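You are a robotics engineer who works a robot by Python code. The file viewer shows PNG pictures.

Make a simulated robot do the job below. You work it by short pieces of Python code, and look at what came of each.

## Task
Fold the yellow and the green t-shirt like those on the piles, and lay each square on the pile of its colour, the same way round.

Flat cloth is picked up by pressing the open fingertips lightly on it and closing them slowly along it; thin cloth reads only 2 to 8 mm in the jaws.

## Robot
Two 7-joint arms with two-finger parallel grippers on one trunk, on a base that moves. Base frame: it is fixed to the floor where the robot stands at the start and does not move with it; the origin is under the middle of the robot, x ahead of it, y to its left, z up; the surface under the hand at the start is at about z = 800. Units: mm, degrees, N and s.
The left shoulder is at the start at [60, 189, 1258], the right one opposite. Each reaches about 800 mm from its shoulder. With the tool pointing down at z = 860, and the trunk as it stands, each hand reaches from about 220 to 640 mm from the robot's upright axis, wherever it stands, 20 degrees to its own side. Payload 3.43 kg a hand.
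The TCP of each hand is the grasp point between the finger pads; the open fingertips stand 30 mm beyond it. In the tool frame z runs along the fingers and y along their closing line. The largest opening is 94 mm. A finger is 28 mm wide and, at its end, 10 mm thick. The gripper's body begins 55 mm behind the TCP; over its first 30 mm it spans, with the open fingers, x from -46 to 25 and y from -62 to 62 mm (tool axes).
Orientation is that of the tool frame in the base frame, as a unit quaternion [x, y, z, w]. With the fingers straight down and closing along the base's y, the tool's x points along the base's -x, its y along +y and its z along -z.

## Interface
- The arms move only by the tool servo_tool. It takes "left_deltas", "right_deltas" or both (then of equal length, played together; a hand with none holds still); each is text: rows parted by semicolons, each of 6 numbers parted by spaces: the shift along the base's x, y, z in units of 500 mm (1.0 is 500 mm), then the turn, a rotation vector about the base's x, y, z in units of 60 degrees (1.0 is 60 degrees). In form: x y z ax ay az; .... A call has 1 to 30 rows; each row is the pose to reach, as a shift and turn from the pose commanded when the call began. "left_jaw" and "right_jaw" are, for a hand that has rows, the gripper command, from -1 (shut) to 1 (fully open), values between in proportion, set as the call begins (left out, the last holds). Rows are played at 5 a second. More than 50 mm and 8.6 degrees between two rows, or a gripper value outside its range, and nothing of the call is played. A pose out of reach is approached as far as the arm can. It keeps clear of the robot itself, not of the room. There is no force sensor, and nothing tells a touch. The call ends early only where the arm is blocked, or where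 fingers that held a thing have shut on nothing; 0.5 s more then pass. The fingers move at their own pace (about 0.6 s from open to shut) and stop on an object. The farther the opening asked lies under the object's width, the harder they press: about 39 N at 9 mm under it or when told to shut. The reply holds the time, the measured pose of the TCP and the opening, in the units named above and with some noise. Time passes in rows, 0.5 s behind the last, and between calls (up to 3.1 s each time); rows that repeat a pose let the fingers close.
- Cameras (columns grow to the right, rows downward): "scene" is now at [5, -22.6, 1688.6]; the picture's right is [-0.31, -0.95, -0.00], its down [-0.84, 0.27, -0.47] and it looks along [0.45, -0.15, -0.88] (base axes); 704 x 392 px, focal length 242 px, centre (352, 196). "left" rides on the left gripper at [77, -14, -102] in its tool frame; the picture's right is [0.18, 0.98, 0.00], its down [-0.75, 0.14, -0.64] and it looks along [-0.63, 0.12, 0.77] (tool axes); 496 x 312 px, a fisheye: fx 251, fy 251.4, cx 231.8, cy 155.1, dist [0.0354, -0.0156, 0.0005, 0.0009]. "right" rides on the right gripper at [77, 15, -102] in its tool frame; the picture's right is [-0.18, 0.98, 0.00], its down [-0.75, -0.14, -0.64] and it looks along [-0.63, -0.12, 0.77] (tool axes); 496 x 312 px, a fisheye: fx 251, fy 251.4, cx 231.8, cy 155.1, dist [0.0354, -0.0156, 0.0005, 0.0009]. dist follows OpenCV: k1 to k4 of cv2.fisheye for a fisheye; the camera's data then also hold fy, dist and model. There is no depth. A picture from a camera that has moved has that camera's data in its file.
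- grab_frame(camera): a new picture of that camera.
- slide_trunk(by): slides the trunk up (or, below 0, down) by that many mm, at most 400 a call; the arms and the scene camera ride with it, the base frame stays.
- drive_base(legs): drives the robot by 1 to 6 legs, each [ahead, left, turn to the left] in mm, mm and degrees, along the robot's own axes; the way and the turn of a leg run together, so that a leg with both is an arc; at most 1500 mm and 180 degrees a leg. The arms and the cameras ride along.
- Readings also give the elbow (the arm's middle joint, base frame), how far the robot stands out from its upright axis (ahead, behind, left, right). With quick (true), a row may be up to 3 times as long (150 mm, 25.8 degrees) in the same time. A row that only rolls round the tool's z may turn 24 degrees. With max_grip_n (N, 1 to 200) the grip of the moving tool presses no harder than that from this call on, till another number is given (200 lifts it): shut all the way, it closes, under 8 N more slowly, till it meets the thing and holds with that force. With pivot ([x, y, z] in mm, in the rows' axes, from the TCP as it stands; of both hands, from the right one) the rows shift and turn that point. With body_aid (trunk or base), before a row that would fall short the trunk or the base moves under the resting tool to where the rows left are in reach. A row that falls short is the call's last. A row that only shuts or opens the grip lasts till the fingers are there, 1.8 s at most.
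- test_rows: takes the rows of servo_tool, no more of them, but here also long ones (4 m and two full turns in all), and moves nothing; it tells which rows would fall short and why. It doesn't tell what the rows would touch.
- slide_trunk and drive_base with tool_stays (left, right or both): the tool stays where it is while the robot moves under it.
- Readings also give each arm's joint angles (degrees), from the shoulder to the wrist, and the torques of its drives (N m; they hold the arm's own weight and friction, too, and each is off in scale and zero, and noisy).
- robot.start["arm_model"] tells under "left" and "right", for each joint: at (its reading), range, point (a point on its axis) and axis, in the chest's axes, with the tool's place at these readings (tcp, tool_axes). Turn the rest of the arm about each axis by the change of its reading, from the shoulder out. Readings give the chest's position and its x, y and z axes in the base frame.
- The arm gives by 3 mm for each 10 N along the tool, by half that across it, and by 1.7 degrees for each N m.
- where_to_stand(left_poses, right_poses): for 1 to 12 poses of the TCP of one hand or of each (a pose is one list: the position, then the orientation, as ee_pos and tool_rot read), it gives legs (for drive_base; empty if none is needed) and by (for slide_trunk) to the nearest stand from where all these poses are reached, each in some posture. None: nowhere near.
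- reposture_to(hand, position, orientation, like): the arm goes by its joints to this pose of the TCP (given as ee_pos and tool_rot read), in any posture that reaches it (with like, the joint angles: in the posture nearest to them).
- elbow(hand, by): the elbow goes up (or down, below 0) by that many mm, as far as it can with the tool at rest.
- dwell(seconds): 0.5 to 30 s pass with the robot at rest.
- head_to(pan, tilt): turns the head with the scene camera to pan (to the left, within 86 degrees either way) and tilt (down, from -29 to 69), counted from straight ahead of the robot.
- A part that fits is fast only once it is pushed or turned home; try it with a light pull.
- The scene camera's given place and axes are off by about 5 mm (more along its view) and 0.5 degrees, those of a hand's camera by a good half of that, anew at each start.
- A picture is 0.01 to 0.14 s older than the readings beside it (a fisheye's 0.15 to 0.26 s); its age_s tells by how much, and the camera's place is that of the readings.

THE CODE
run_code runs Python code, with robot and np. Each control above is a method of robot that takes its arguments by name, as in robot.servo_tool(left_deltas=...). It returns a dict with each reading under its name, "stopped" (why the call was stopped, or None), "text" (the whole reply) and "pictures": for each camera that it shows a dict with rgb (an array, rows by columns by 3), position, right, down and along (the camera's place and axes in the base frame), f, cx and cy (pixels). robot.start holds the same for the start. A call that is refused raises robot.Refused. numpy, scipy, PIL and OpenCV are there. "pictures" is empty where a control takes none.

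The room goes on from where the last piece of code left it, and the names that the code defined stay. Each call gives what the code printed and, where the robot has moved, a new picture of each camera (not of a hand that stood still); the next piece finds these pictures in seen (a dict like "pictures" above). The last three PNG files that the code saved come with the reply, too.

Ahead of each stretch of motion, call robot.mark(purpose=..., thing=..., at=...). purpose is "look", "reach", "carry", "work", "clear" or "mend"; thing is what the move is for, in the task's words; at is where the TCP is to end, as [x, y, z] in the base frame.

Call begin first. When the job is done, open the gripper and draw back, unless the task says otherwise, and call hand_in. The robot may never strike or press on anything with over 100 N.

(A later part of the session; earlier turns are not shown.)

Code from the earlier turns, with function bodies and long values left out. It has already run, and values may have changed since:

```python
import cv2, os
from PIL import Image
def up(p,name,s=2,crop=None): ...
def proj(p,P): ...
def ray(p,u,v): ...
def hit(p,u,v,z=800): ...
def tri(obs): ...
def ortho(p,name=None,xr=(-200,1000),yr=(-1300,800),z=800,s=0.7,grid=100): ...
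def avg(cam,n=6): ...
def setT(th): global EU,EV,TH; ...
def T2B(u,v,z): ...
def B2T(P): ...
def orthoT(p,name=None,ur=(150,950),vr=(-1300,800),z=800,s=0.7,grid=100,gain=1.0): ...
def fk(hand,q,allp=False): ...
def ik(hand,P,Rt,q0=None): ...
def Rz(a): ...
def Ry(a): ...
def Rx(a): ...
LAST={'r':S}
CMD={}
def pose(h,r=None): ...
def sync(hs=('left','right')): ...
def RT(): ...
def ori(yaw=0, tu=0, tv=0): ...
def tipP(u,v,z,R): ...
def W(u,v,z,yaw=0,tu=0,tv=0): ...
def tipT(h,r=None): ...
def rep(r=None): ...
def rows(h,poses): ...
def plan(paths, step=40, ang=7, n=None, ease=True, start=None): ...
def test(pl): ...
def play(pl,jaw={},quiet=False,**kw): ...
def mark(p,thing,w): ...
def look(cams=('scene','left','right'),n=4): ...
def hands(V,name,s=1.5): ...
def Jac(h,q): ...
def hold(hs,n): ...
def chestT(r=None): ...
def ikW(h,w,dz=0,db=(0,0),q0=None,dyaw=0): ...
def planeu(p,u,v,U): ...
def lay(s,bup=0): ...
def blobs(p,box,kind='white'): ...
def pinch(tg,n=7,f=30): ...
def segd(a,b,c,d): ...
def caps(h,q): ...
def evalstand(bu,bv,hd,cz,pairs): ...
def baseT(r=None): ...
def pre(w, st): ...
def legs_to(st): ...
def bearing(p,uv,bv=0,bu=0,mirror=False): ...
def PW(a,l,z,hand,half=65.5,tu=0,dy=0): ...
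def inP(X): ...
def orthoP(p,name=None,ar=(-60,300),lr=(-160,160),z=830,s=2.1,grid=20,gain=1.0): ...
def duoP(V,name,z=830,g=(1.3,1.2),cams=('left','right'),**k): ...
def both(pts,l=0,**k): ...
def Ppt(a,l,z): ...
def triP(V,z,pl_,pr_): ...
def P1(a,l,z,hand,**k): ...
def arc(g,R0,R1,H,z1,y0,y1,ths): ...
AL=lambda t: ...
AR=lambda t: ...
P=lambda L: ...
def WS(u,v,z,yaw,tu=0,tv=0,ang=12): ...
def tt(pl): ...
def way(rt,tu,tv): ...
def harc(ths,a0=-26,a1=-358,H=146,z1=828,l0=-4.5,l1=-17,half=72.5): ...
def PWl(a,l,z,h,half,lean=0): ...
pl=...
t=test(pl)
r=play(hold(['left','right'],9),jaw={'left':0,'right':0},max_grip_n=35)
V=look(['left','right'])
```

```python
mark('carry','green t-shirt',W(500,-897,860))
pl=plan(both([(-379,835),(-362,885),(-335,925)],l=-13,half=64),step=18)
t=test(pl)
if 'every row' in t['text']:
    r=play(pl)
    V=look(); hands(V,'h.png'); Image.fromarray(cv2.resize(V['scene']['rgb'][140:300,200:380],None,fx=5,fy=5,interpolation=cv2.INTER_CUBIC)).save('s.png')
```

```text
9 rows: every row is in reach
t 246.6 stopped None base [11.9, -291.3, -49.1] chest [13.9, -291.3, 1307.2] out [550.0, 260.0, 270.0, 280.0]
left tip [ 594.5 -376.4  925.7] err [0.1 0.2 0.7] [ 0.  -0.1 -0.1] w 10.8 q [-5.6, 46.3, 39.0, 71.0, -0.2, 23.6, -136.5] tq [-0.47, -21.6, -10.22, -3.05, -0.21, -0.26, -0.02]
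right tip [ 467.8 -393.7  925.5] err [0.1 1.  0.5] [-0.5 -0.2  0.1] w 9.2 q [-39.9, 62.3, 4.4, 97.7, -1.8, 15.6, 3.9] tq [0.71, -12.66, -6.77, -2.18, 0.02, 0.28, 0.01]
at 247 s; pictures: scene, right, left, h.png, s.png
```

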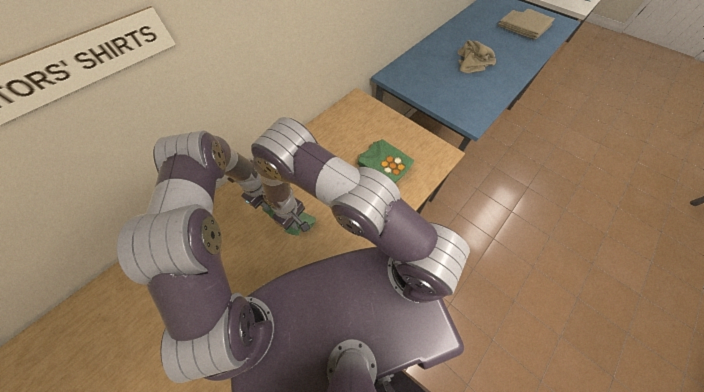

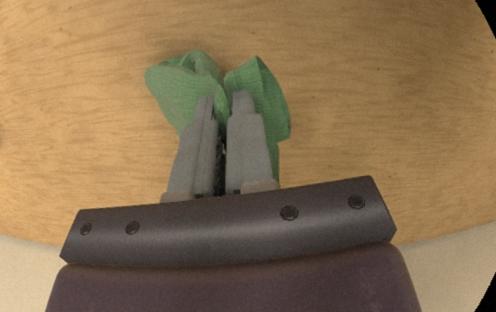

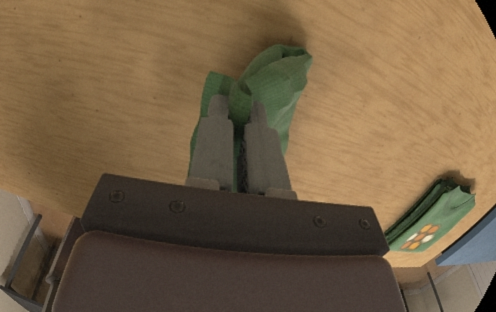

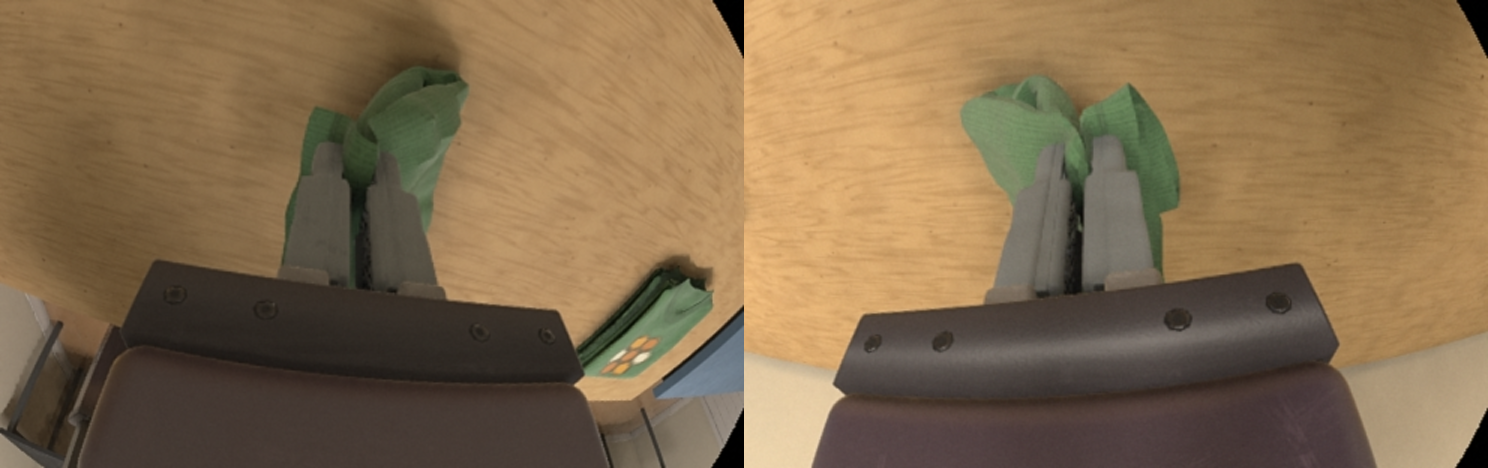

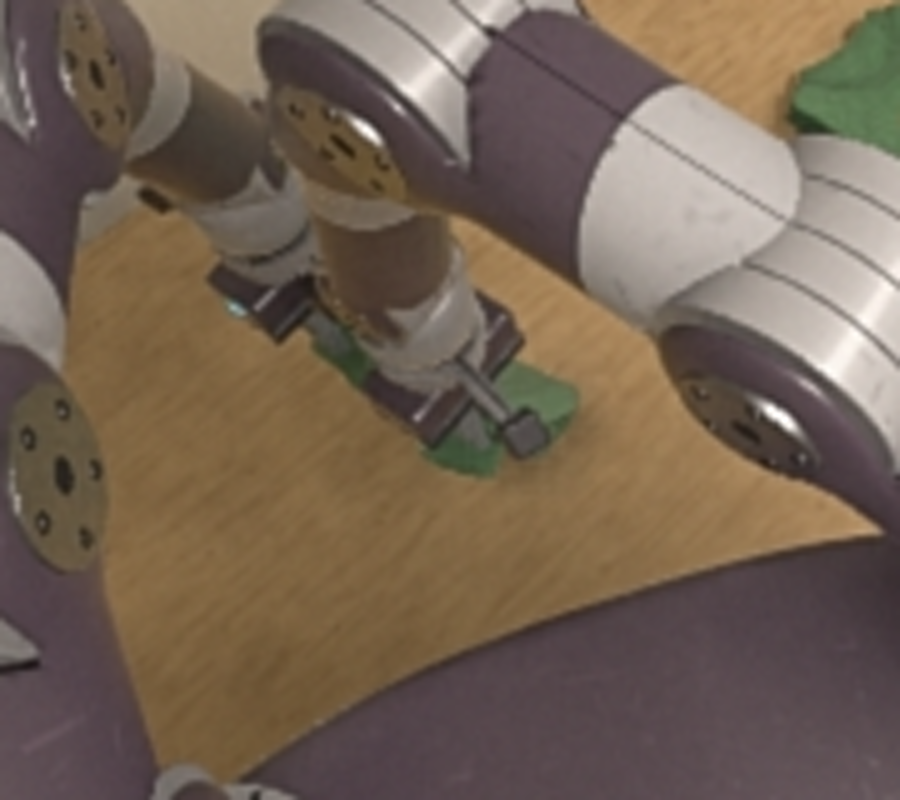

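```python
ST=(8,-880,0)
c0=(B2T(CMD['left'][0])+B2T(CMD['right'][0]))[:2]/2
GP={'o':np.array([338.,-897.]),'ang':0.}
PILE=GP
end={h:pre(PW(0,0,1035,h,half=64),ST) for h in ('left','right')}
c1=(B2T(end['left'][0])+B2T(end['right'][0]))[:2]/2; a1=baseT()[2]
print(c0,c1,a1)
paths={'left':[],'right':[]}
for f,fa,z in ((0.05,0.0,975),(0.3,0.2,1015),(0.65,0.6,1032)):
    PILE={'o':c0+(c1-c0)*f,'ang':-82+(a1+82)*fa}
    for h in paths: paths[h].append(PW(0,0,z,h,half=64))
for h in paths: paths[h].append(end[h])
PILE=GP
pl=plan(paths,step=24,ang=5)
print([round(float(np.linalg.norm(a[0]-b[0])),1) for a,b in zip(pl['left'],pl['right'])])
t=test(pl)
if 'every row' in t['text']:
    r=play(pl)
    if not r['stopped']:
        r=robot.drive_base(legs=legs_to(ST)); LAST['r']=r; sync(); rep(); print(baseT())
        V=look(['scene']); orthoP(V['scene'],'o.png',z=836,ar=(-100,320),lr=(-200,200),s=2.2,gain=1.3)
```

```text
[ 531.00352628 -385.56944728] [ 384.63856857 -450.4215224 ] -29.900000000000002
[128.0, 128.0, 128.0, 128.0, 128.1, 127.7, 127.5, 127.6, 127.8, 128.0, 128.1, 128.1, 128.0, 128.0, 128.0]
15 rows: every row is in reach
t 250.6 stopped None base [11.9, -291.3, -49.1] chest [12.3, -291.3, 1307.1] out [380.0, 260.0, 280.0, 270.0]
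left tip [ 416.5 -395.5 1035.6] err [-0.1 -0.6  0.6] [ 0.2 -0.  -0. ] w 10.5 q [-28.1, 12.2, 46.3, 102.8, -0.6, 18.9, -61.5] tq [-0.29, -13.8, -9.35, -2.63, 0.0, 0.13, 0.11]
right tip [ 352.2 -505.9 1035.3] err [-0.6 -0.1  0.3] [ 0.2 -0.1 -0.2] w 8.6 q [-21.3, 32.2, 10.7, 129.3, 1.6, 7.7, -69.8] tq [0.42, -9.05, -5.41, -1.54, -0.08, 0.13, -0.08]
t 254.7 stopped None base [-293.8, -853.4, -19.0] chest [-292.7, -853.6, 1307.2] out [380.0, 260.0, 280.0, 280.0]
left tip [ 334.2 -855.8 1035.5] err [0. 0. 0.] [0. 0. 0.] w 10.3 q [-28.1, 12.2, 46.3, 102.7, -0.6, 18.9, -61.5] tq [-0.29, -13.94, -9.14, -2.54, -0.11, 0.11, 0.13]
right tip [ 333.9 -983.1 1035.3] err [0. 0. 0.] [0. 0. 0.] w 8.4 q [-21.7, 32.3, 10.5, 129.4, -1.1, 7.5, -66.8] tq [0.27, -9.12, -5.34, -1.22, -0.04, 0.1, -0.12]
(np.float64(3.197018750934969), np.float64(-902.5518151724622), np.float64(0.1999999999999993))
at 255 s; pictures: scene, right, left, o.png
```

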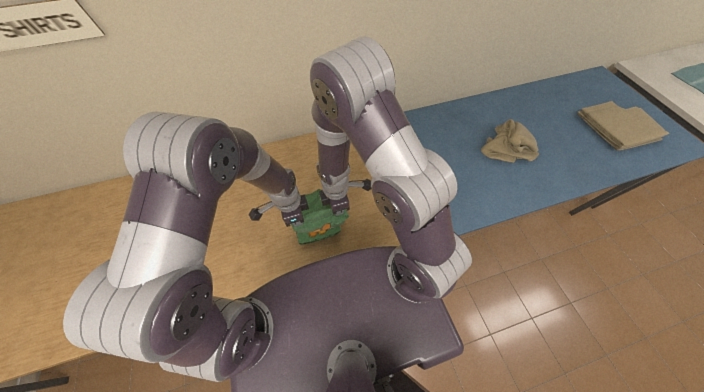

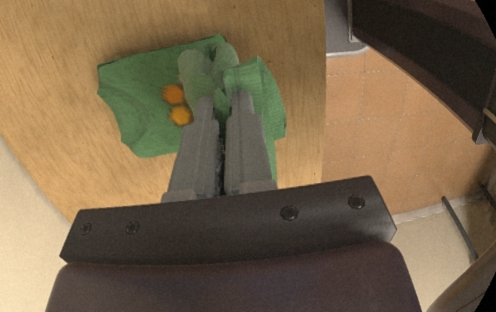

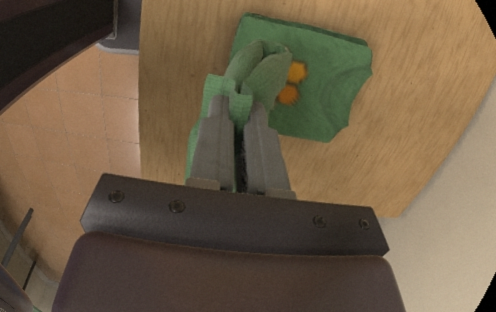

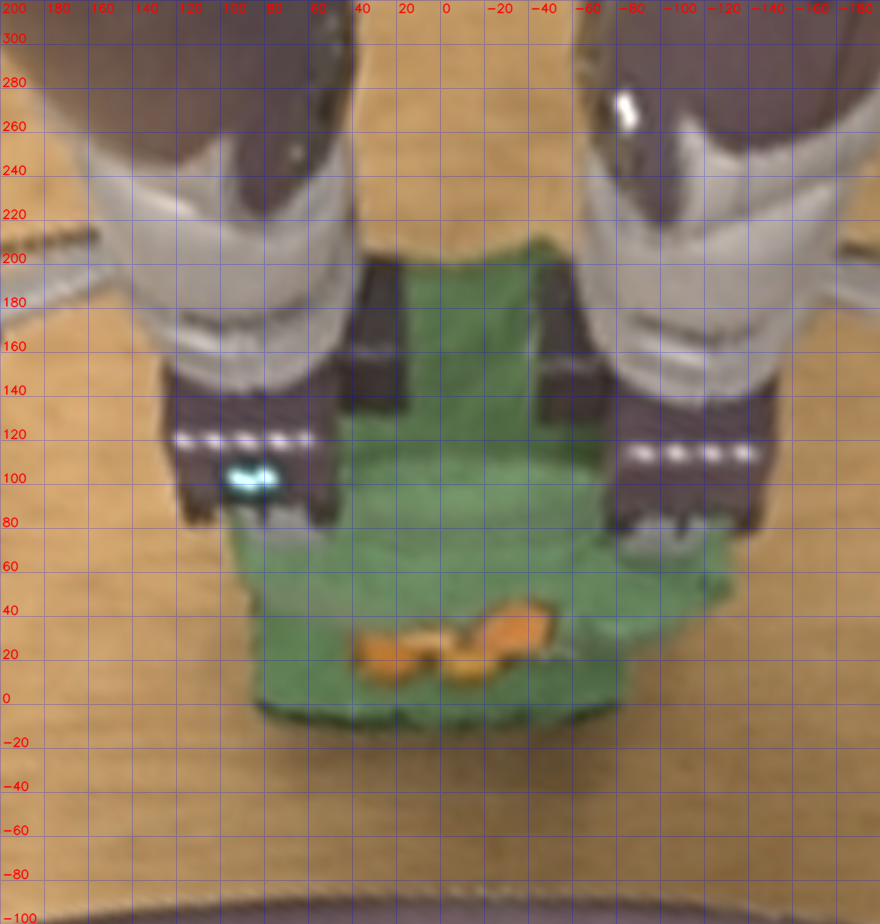

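```python
V=look(n=4); hands(V,'h.png'); duoP(V,'d.png',z=836,ar=(-80,260),lr=(-160,160),s=2.15,g=(1.4,1.2))
a=cv2.resize(V['left']['rgb'][0:200,170:400],None,fx=3.2,fy=3.2,interpolation=cv2.INTER_CUBIC)
b=cv2.resize(V['right']['rgb'][0:200,80:310],None,fx=3.2,fy=3.2,interpolation=cv2.INTER_CUBIC)
Image.fromarray(np.clip(np.hstack([a*1.4,b*1.2]),0,255).astype(np.uint8)).save('z.png')
```

```text
at 256 s; pictures: h.png, d.png, z.png
```

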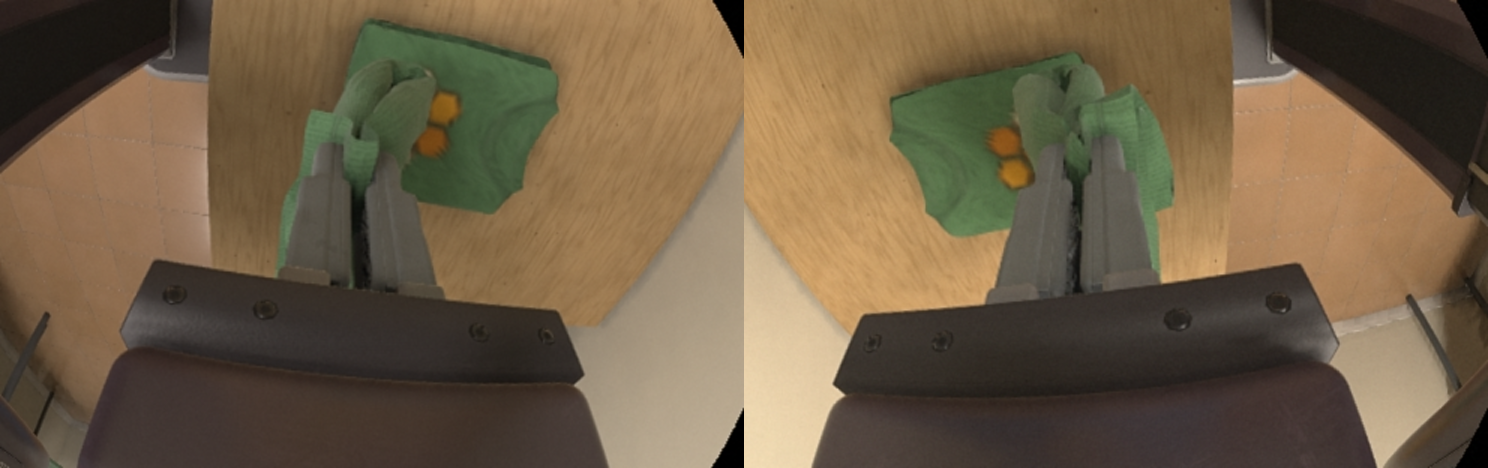

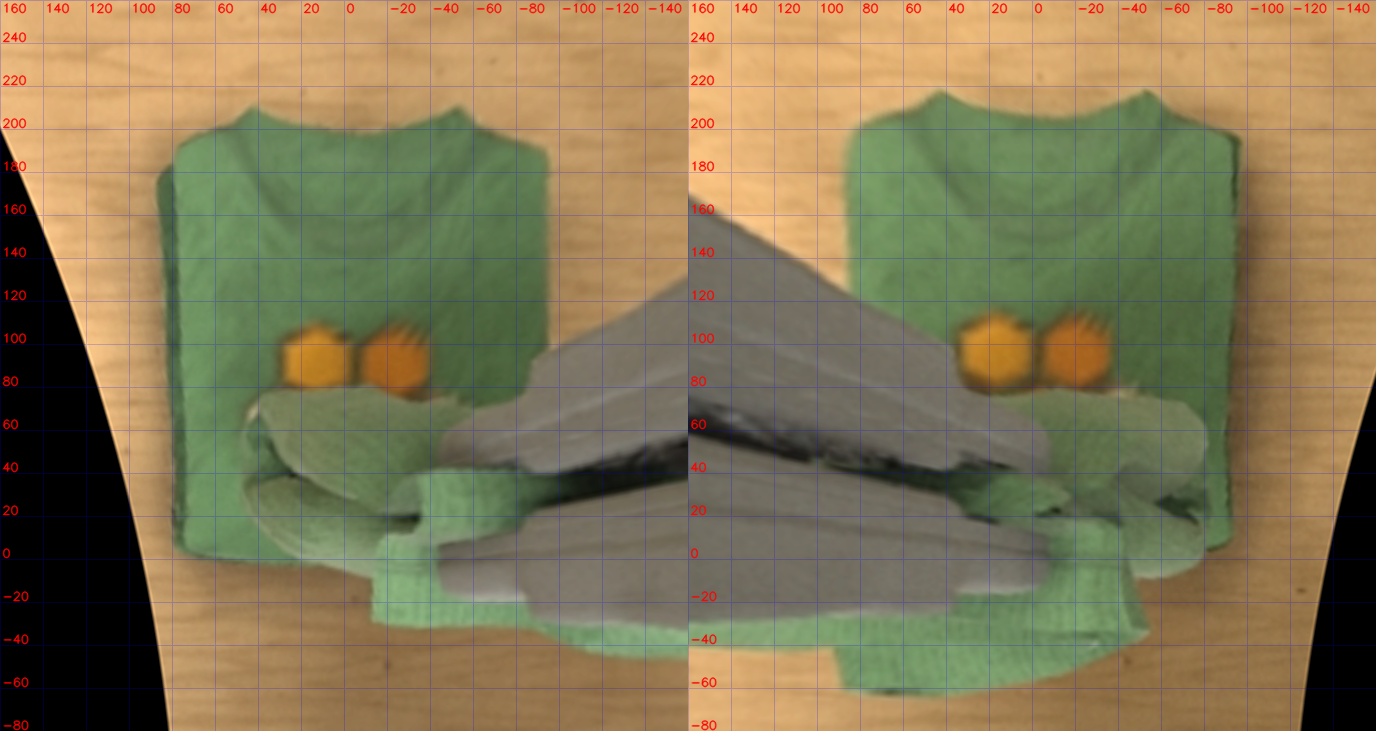

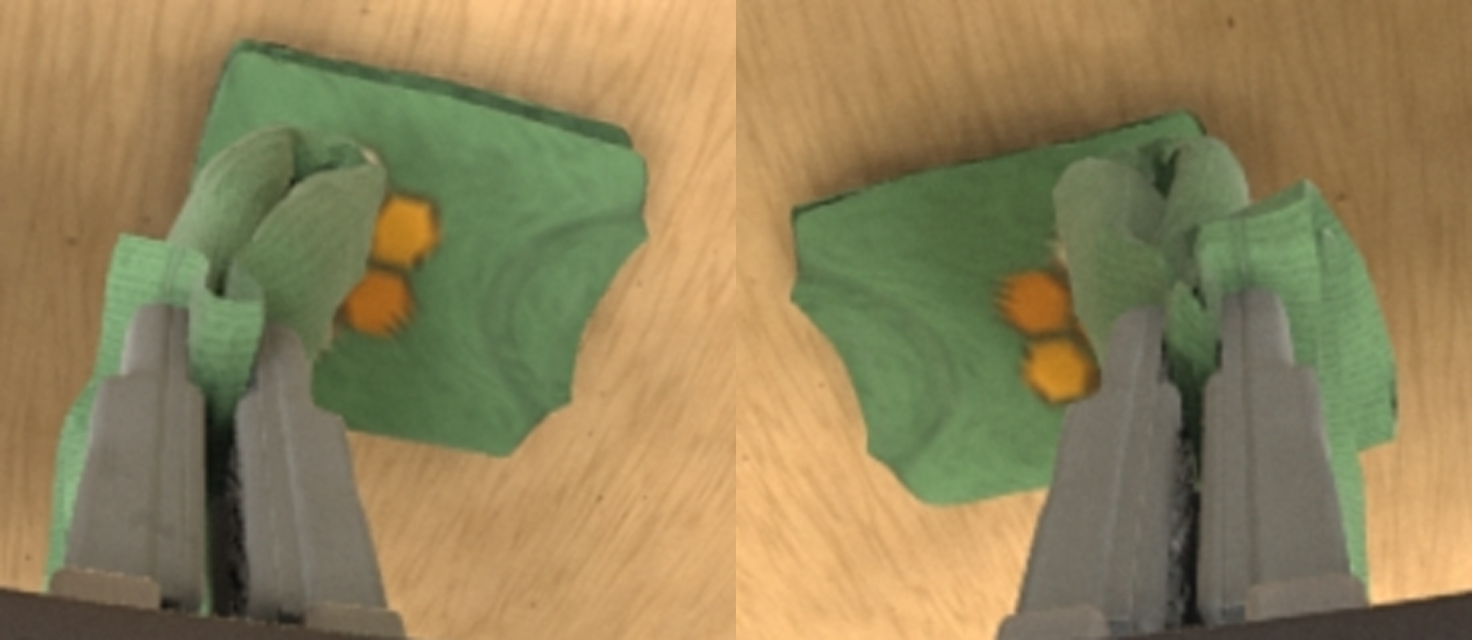

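```python
print(triP(V,836,(93,13),(96,18)),triP(V,836,(93,-23),(96,-20)),triP(V,836,(210,43),(218,43)),triP(V,836,(210,-53),(218,-53)))
GP={'o':np.array([339.,-902.]),'ang':0.}; PILE=GP
sync()
mark('carry','green t-shirt',PW(152,0,855,'right',half=64))
pl=plan(both([(-22,1022),(-32,1000)],l=-2,half=64),step=12)
t=test(pl)
if 'every row' in t['text']:
    r=play(pl)
    V=look(n=4); hands(V,'h.png'); duoP(V,'d.png',z=845,ar=(-80,260),lr=(-160,160),s=2.15,g=(1.4,1.2)); orthoP(V['scene'],'o.png',z=836,ar=(-100,320),lr=(-200,200),s=2.2,gain=1.3)
```

```text
(array([ 92.5,  14.7, 841.9]), array([1.4, 1.4])) (array([ 93.2, -21.7, 839.7]), array([1.4, 1.4])) (array([214.3,  42.3, 835.6]), array([3.3, 3.3])) (array([213.3, -53.7, 836.9]), array([3.3, 3.3]))
6 rows: every row is in reach
t 258.0 stopped None base [-293.8, -853.4, -19.0] chest [-292.9, -853.2, 1307.2] out [370.0, 260.0, 280.0, 280.0]
left tip [ 306.8 -839.3 1000.4] err [-0.2  0.5  0.4] [ 0.3  0.1 -0. ] w 10.3 q [-27.9, 13.6, 51.7, 105.1, -1.4, 9.8, -61.0] tq [-0.04, -13.65, -8.57, -1.87, 0.04, 0.18, 0.11]
right tip [ 306.4 -967.6  999.9] err [-0.6  0.3 -0.1] [ 0.2  0.  -0.2] w 8.4 q [-26.6, 36.0, 16.0, 128.7, -3.3, -0.7, -59.7] tq [0.55, -9.43, -5.02, -0.52, -0.1, 0.21, -0.07]
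at 258 s; pictures: scene, right, left, h.png, d.png, o.png
```

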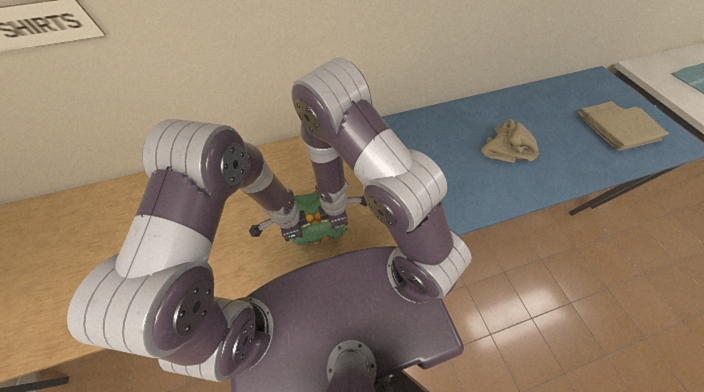

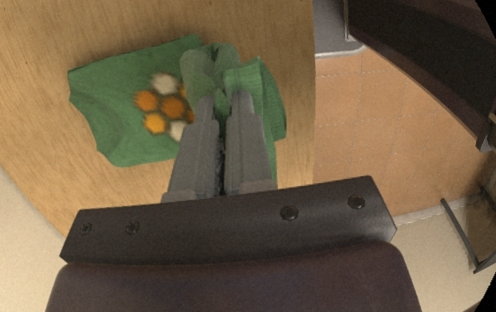

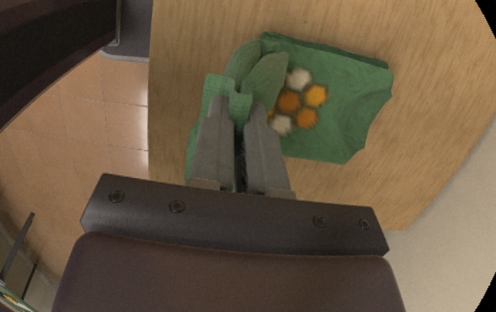

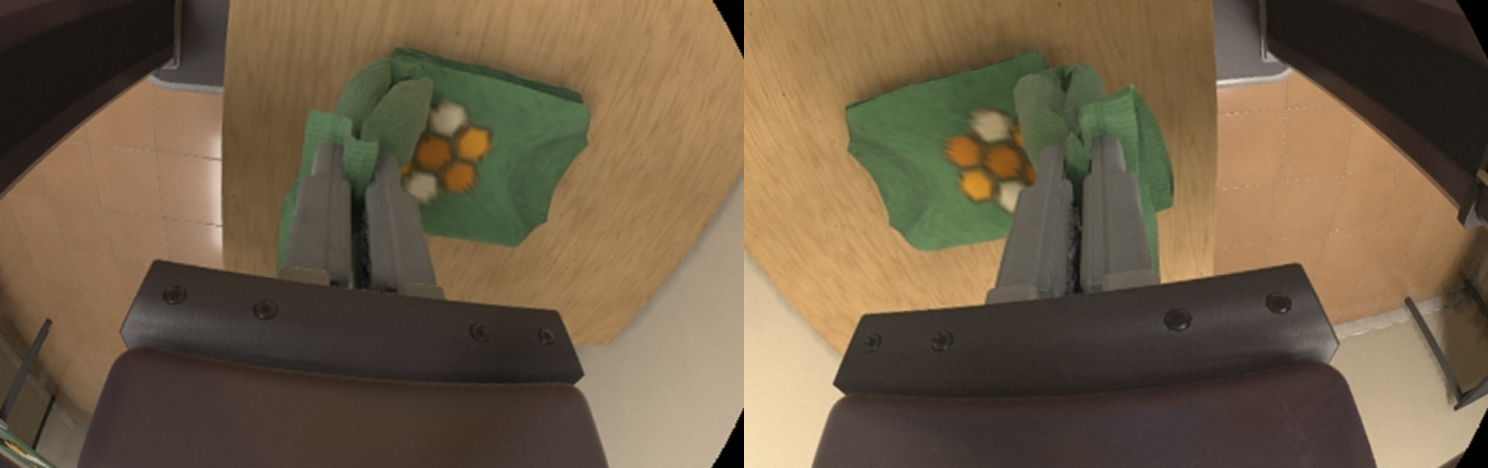

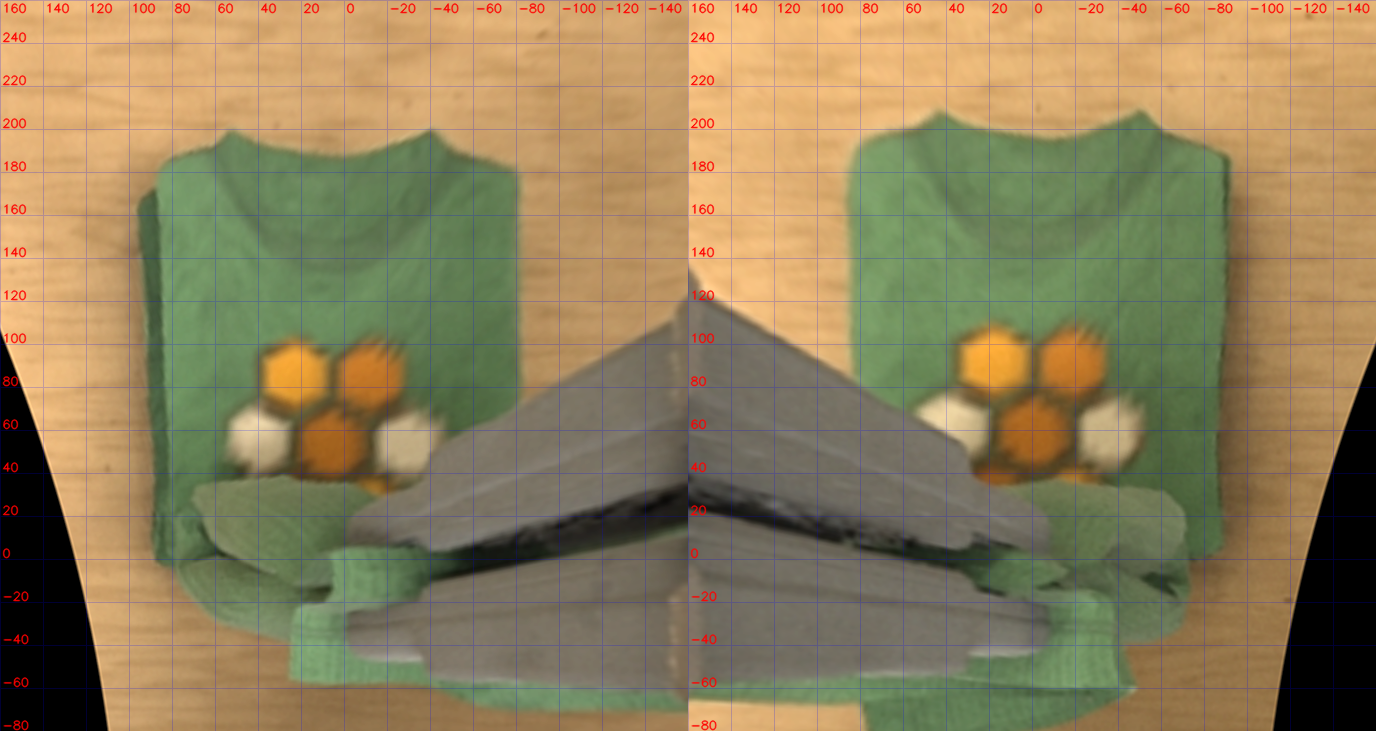

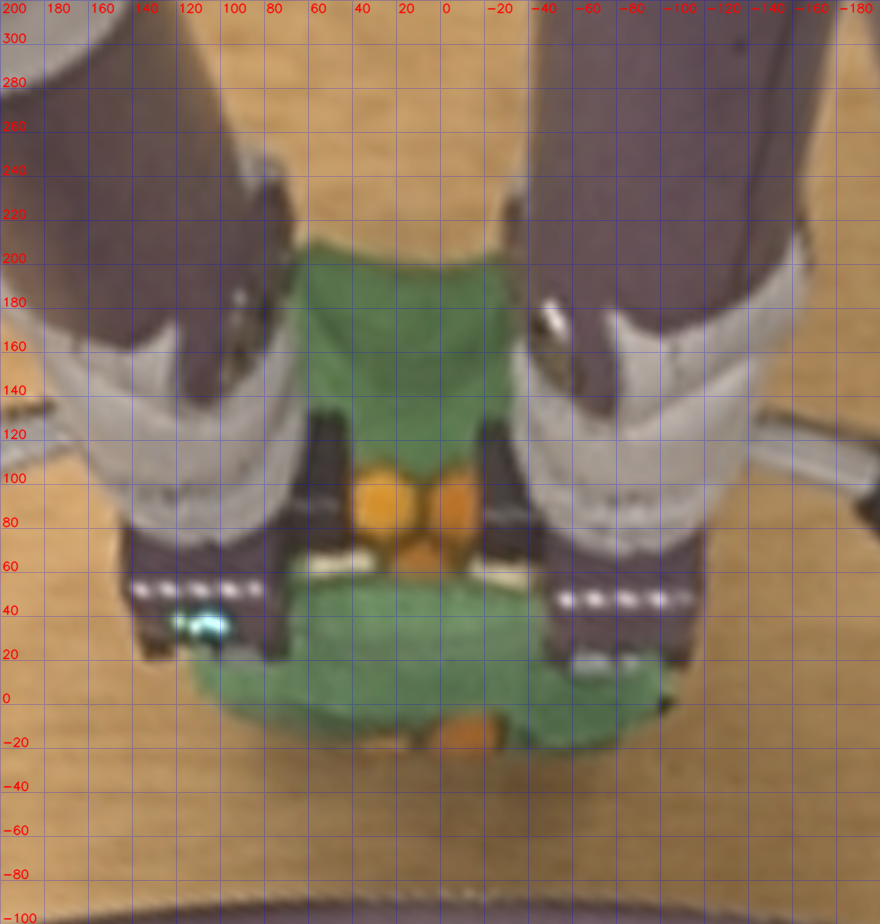

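```python
pl=plan(both([(-25,988),(15,983),(68,963),(110,924),(135,888),(148,864)],l=-1.5,half=64),step=20)
t=test(pl)
if 'every row' in t['text']:
    r=play(pl)
    V=look(n=4); hands(V,'h.png'); duoP(V,'d.png',z=850,ar=(-80,260),lr=(-160,160),s=2.15,g=(1.4,1.2)); orthoP(V['scene'],'o.png',z=850,ar=(-100,320),lr=(-200,200),s=2.2,gain=1.3)
```

```text
14 rows: every row is in reach
t 261.3 stopped None base [-293.8, -853.4, -19.0] chest [-291.6, -853.7, 1307.3] out [540.0, 260.0, 270.0, 270.0]
left tip [ 487.1 -839.   864.4] err [0.2 0.5 0.4] [ 0.1  0.2 -0. ] w 10.3 q [-16.9, 62.0, 34.5, 57.8, -0.3, 25.8, -73.0] tq [0.16, -21.03, -9.83, -3.34, 0.01, -0.09, 0.05]
right tip [ 487.4 -967.3  865. ] err [0.4 0.2 1. ] [ 0.1  0.1 -0.3] w 8.4 q [-16.0, 74.1, 6.0, 80.2, 0.2, 19.6, -73.7] tq [0.21, -12.52, -6.05, -1.77, -0.14, 0.08, -0.02]
at 261 s; pictures: scene, right, left, h.png, d.png, o.png
```

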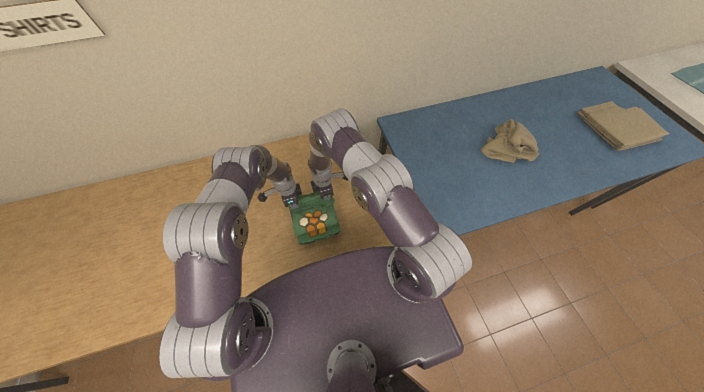

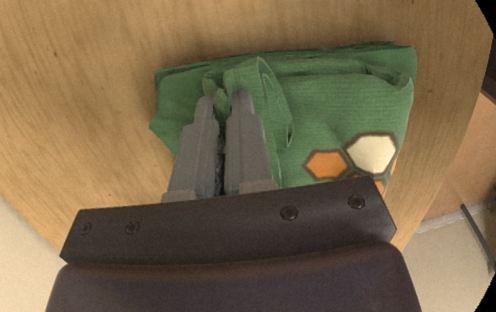

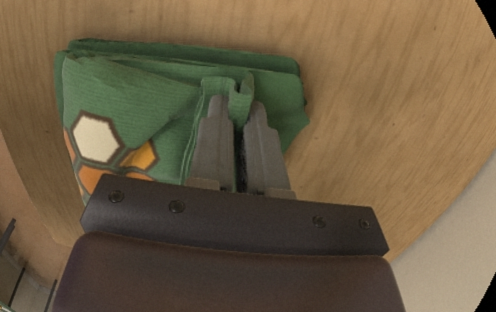

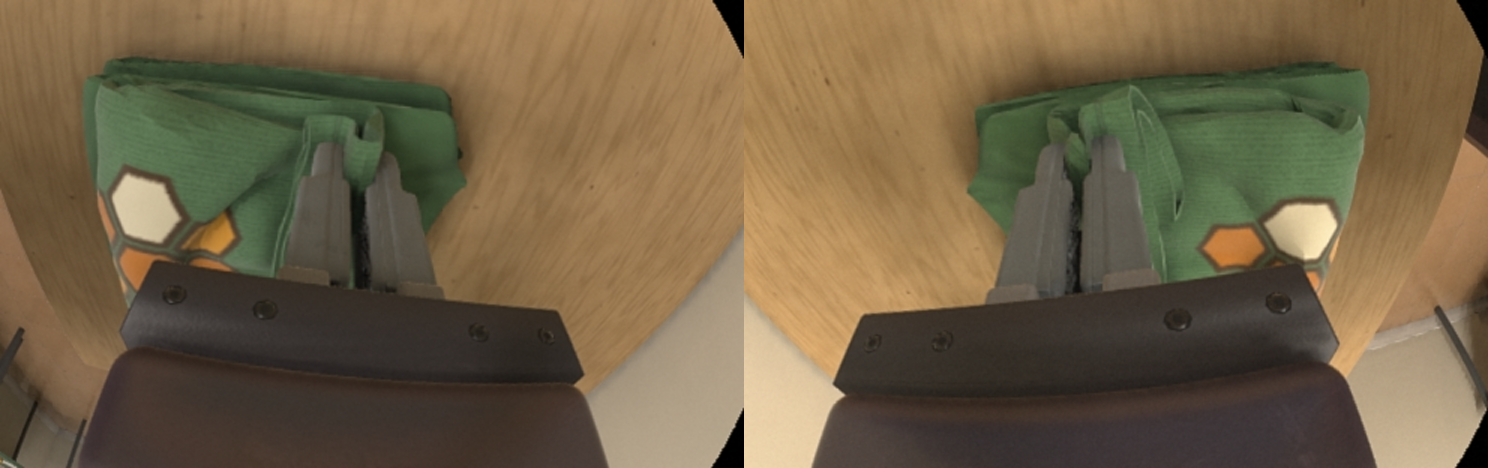

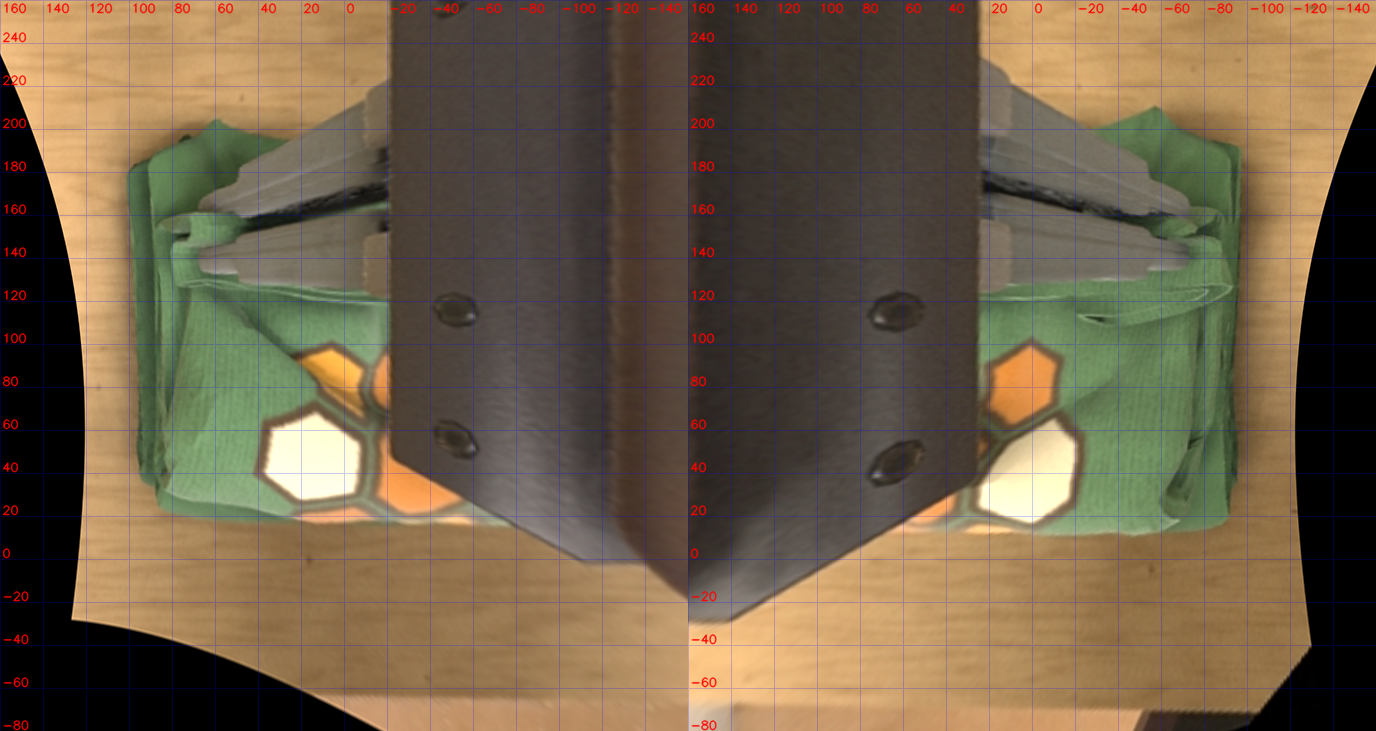

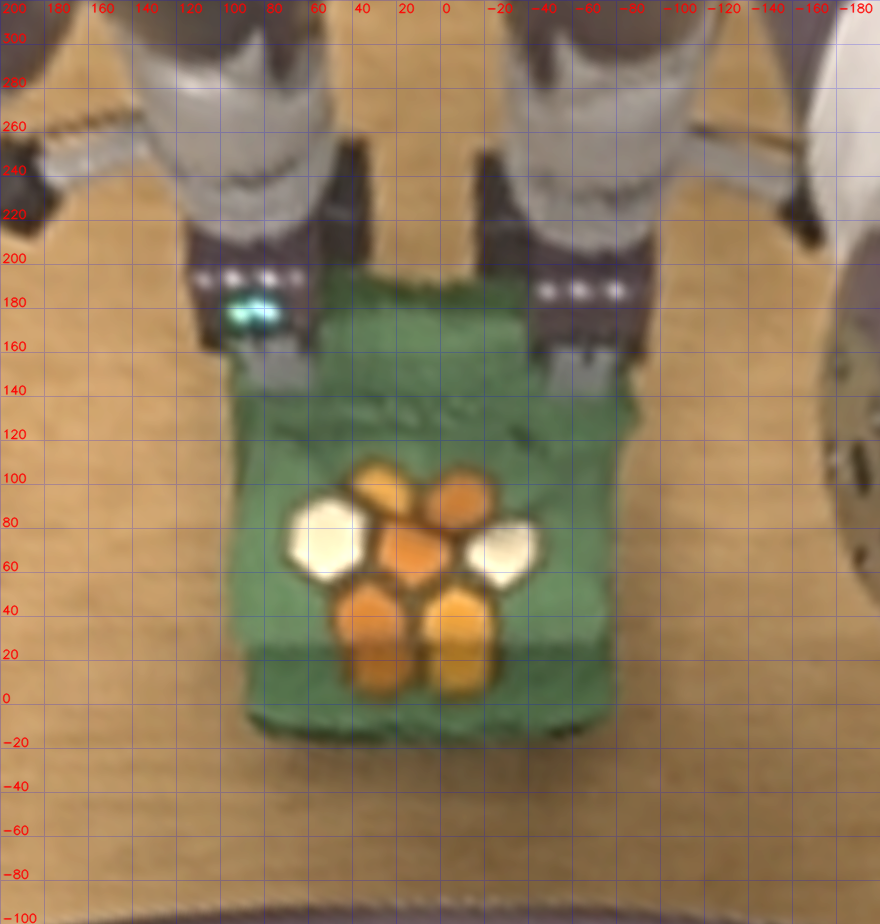

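```python
mark('clear','green t-shirt',PW(205,0,870,'right',half=64))
pl=plan(both([(165,866),(185,867),(202,868)],l=-1.5,half=64),step=10)
t=test(pl)
if 'every row' in t['text']:
    r=play(pl,jaw={'left':44,'right':44},max_grip_n=200)
    V=look(n=4); hands(V,'h.png'); duoP(V,'d.png',z=855,ar=(-60,280),lr=(-160,160),s=2.15,g=(1.4,1.2)); orthoP(V['scene'],'o.png',z=855,ar=(-100,320),lr=(-200,200),s=2.2,gain=1.3)
```

```text
7 rows: every row is in reach
t 263.3 stopped None base [-293.8, -853.4, -19.0] chest [-290.9, -853.6, 1307.1] out [590.0, 260.0, 270.0, 270.0]
left tip [ 541.1 -838.7  867.7] err [ 0.1  0.8 -0.3] [ 0.1  0.1 -0.1] w 44.3 q [-15.1, 72.3, 25.0, 46.2, 0.0, 36.5, -75.3] tq [-0.6, -24.52, -10.51, -3.77, -0.22, -0.11, 0.01]
right tip [ 541.  -967.1  868.2] err [-0.   0.3  0.2] [ 0.1 -0.1 -0. ] w 44.3 q [-14.2, 81.8, 0.5, 66.1, 0.2, 31.4, -75.6] tq [0.13, -15.28, -7.75, -3.24, -0.07, -0.03, 0.09]
at 263 s; pictures: scene, right, left, h.png, d.png, o.png
```

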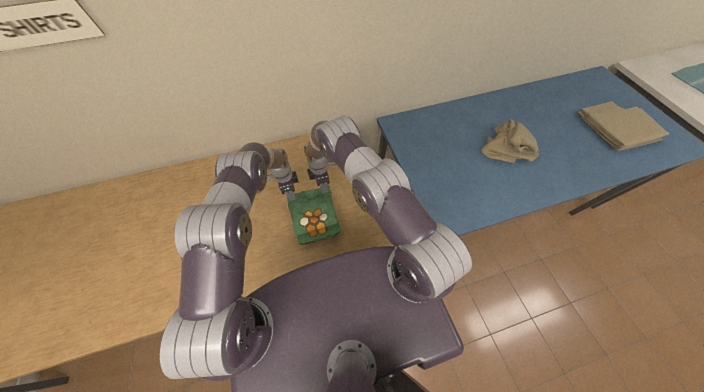

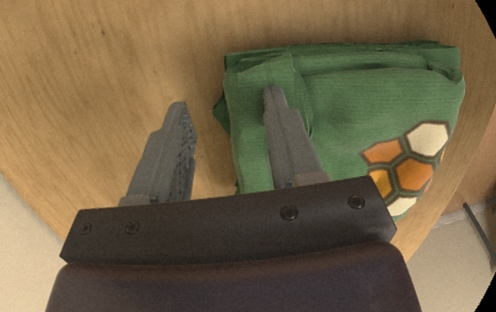

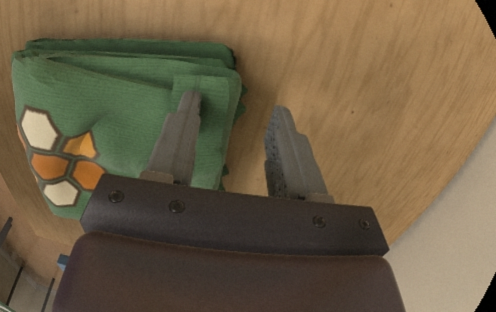

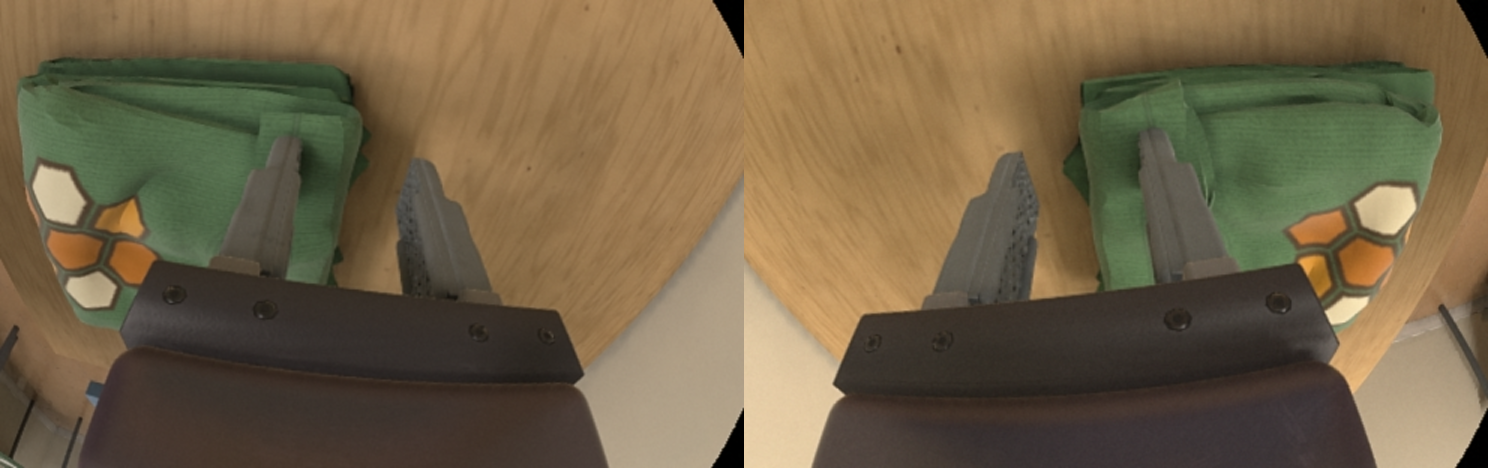

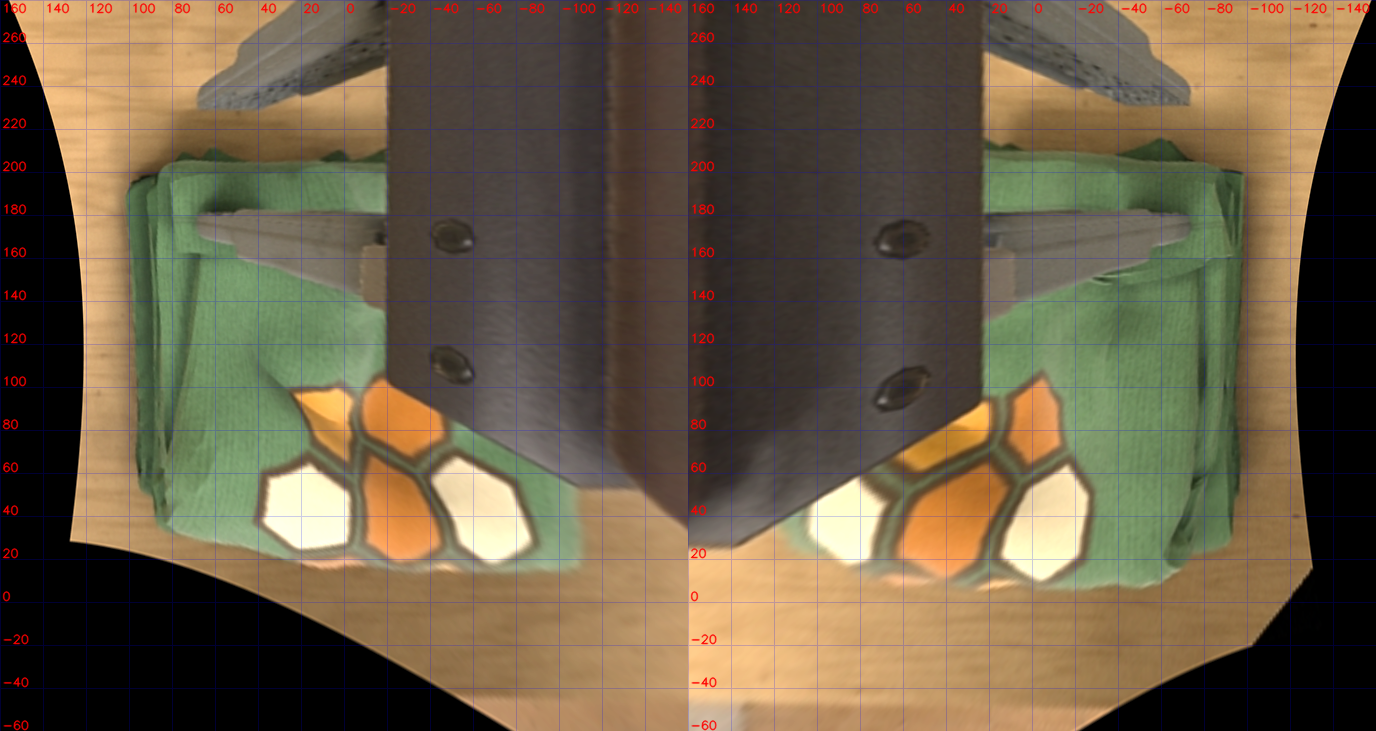

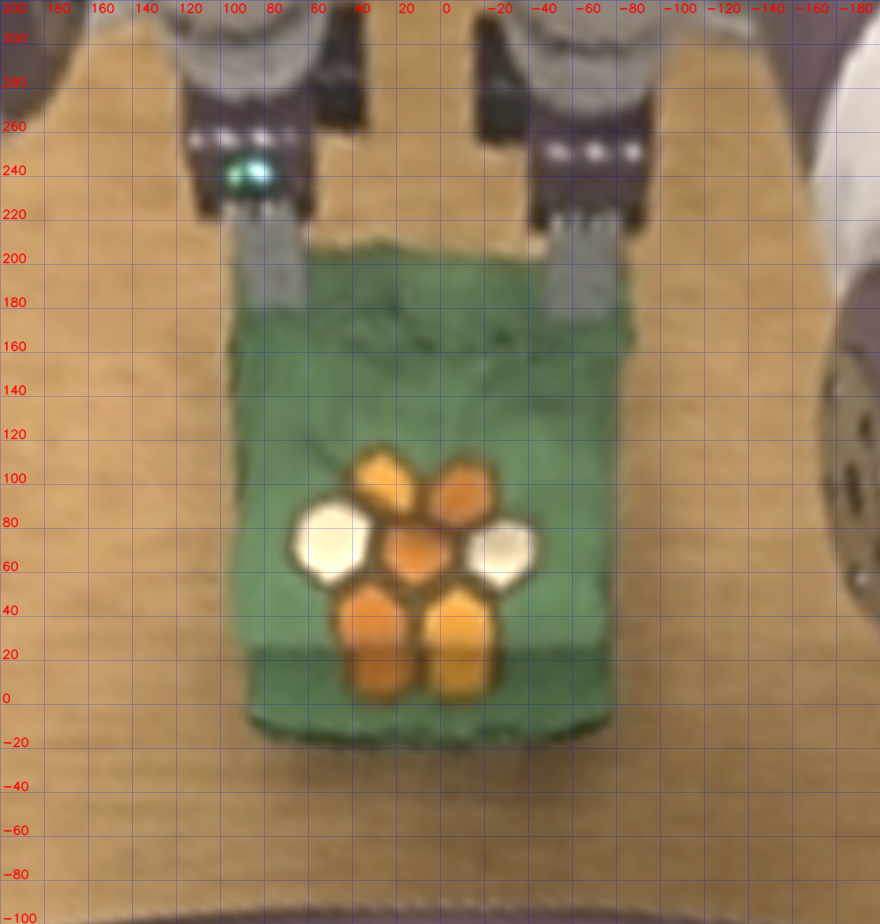

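```python
pl=plan(both([(222,868,3),(240,868,6),(254,870,8)],l=-1.5,half=64),step=9)
t=test(pl)
if 'every row' in t['text']:
    r=play(pl)
    V=look(n=4); hands(V,'h.png'); duoP(V,'d.png',z=855,ar=(-60,280),lr=(-160,160),s=2.15,g=(1.4,1.2)); orthoP(V['scene'],'o.png',z=855,ar=(-100,320),lr=(-200,200),s=2.2,gain=1.3)
```

```text
7 rows: every row is in reach
t 265.5 stopped None base [-293.8, -853.4, -19.0] chest [-290.9, -853.5, 1307.1] out [630.0, 260.0, 270.0, 270.0]
left tip [ 593.  -838.7  869.2] err [-0.1  0.9 -0.8] [-0.1 -0.1 -0.1] w 44.3 q [-14.5, 77.3, 21.5, 39.9, -3.5, 33.4, -73.1] tq [-0.45, -25.1, -11.28, -4.23, -0.21, -0.24, -0.04]
right tip [ 593.2 -967.1  869.8] err [ 0.2  0.5 -0.2] [-0.2  0.1  0. ] w 44.3 q [-13.8, 85.9, -1.4, 58.5, -4.3, 29.3, -72.3] tq [0.1, -15.51, -9.02, -4.22, -0.03, -0.01, 0.06]
at 266 s; pictures: scene, right, left, h.png, d.png, o.png
```

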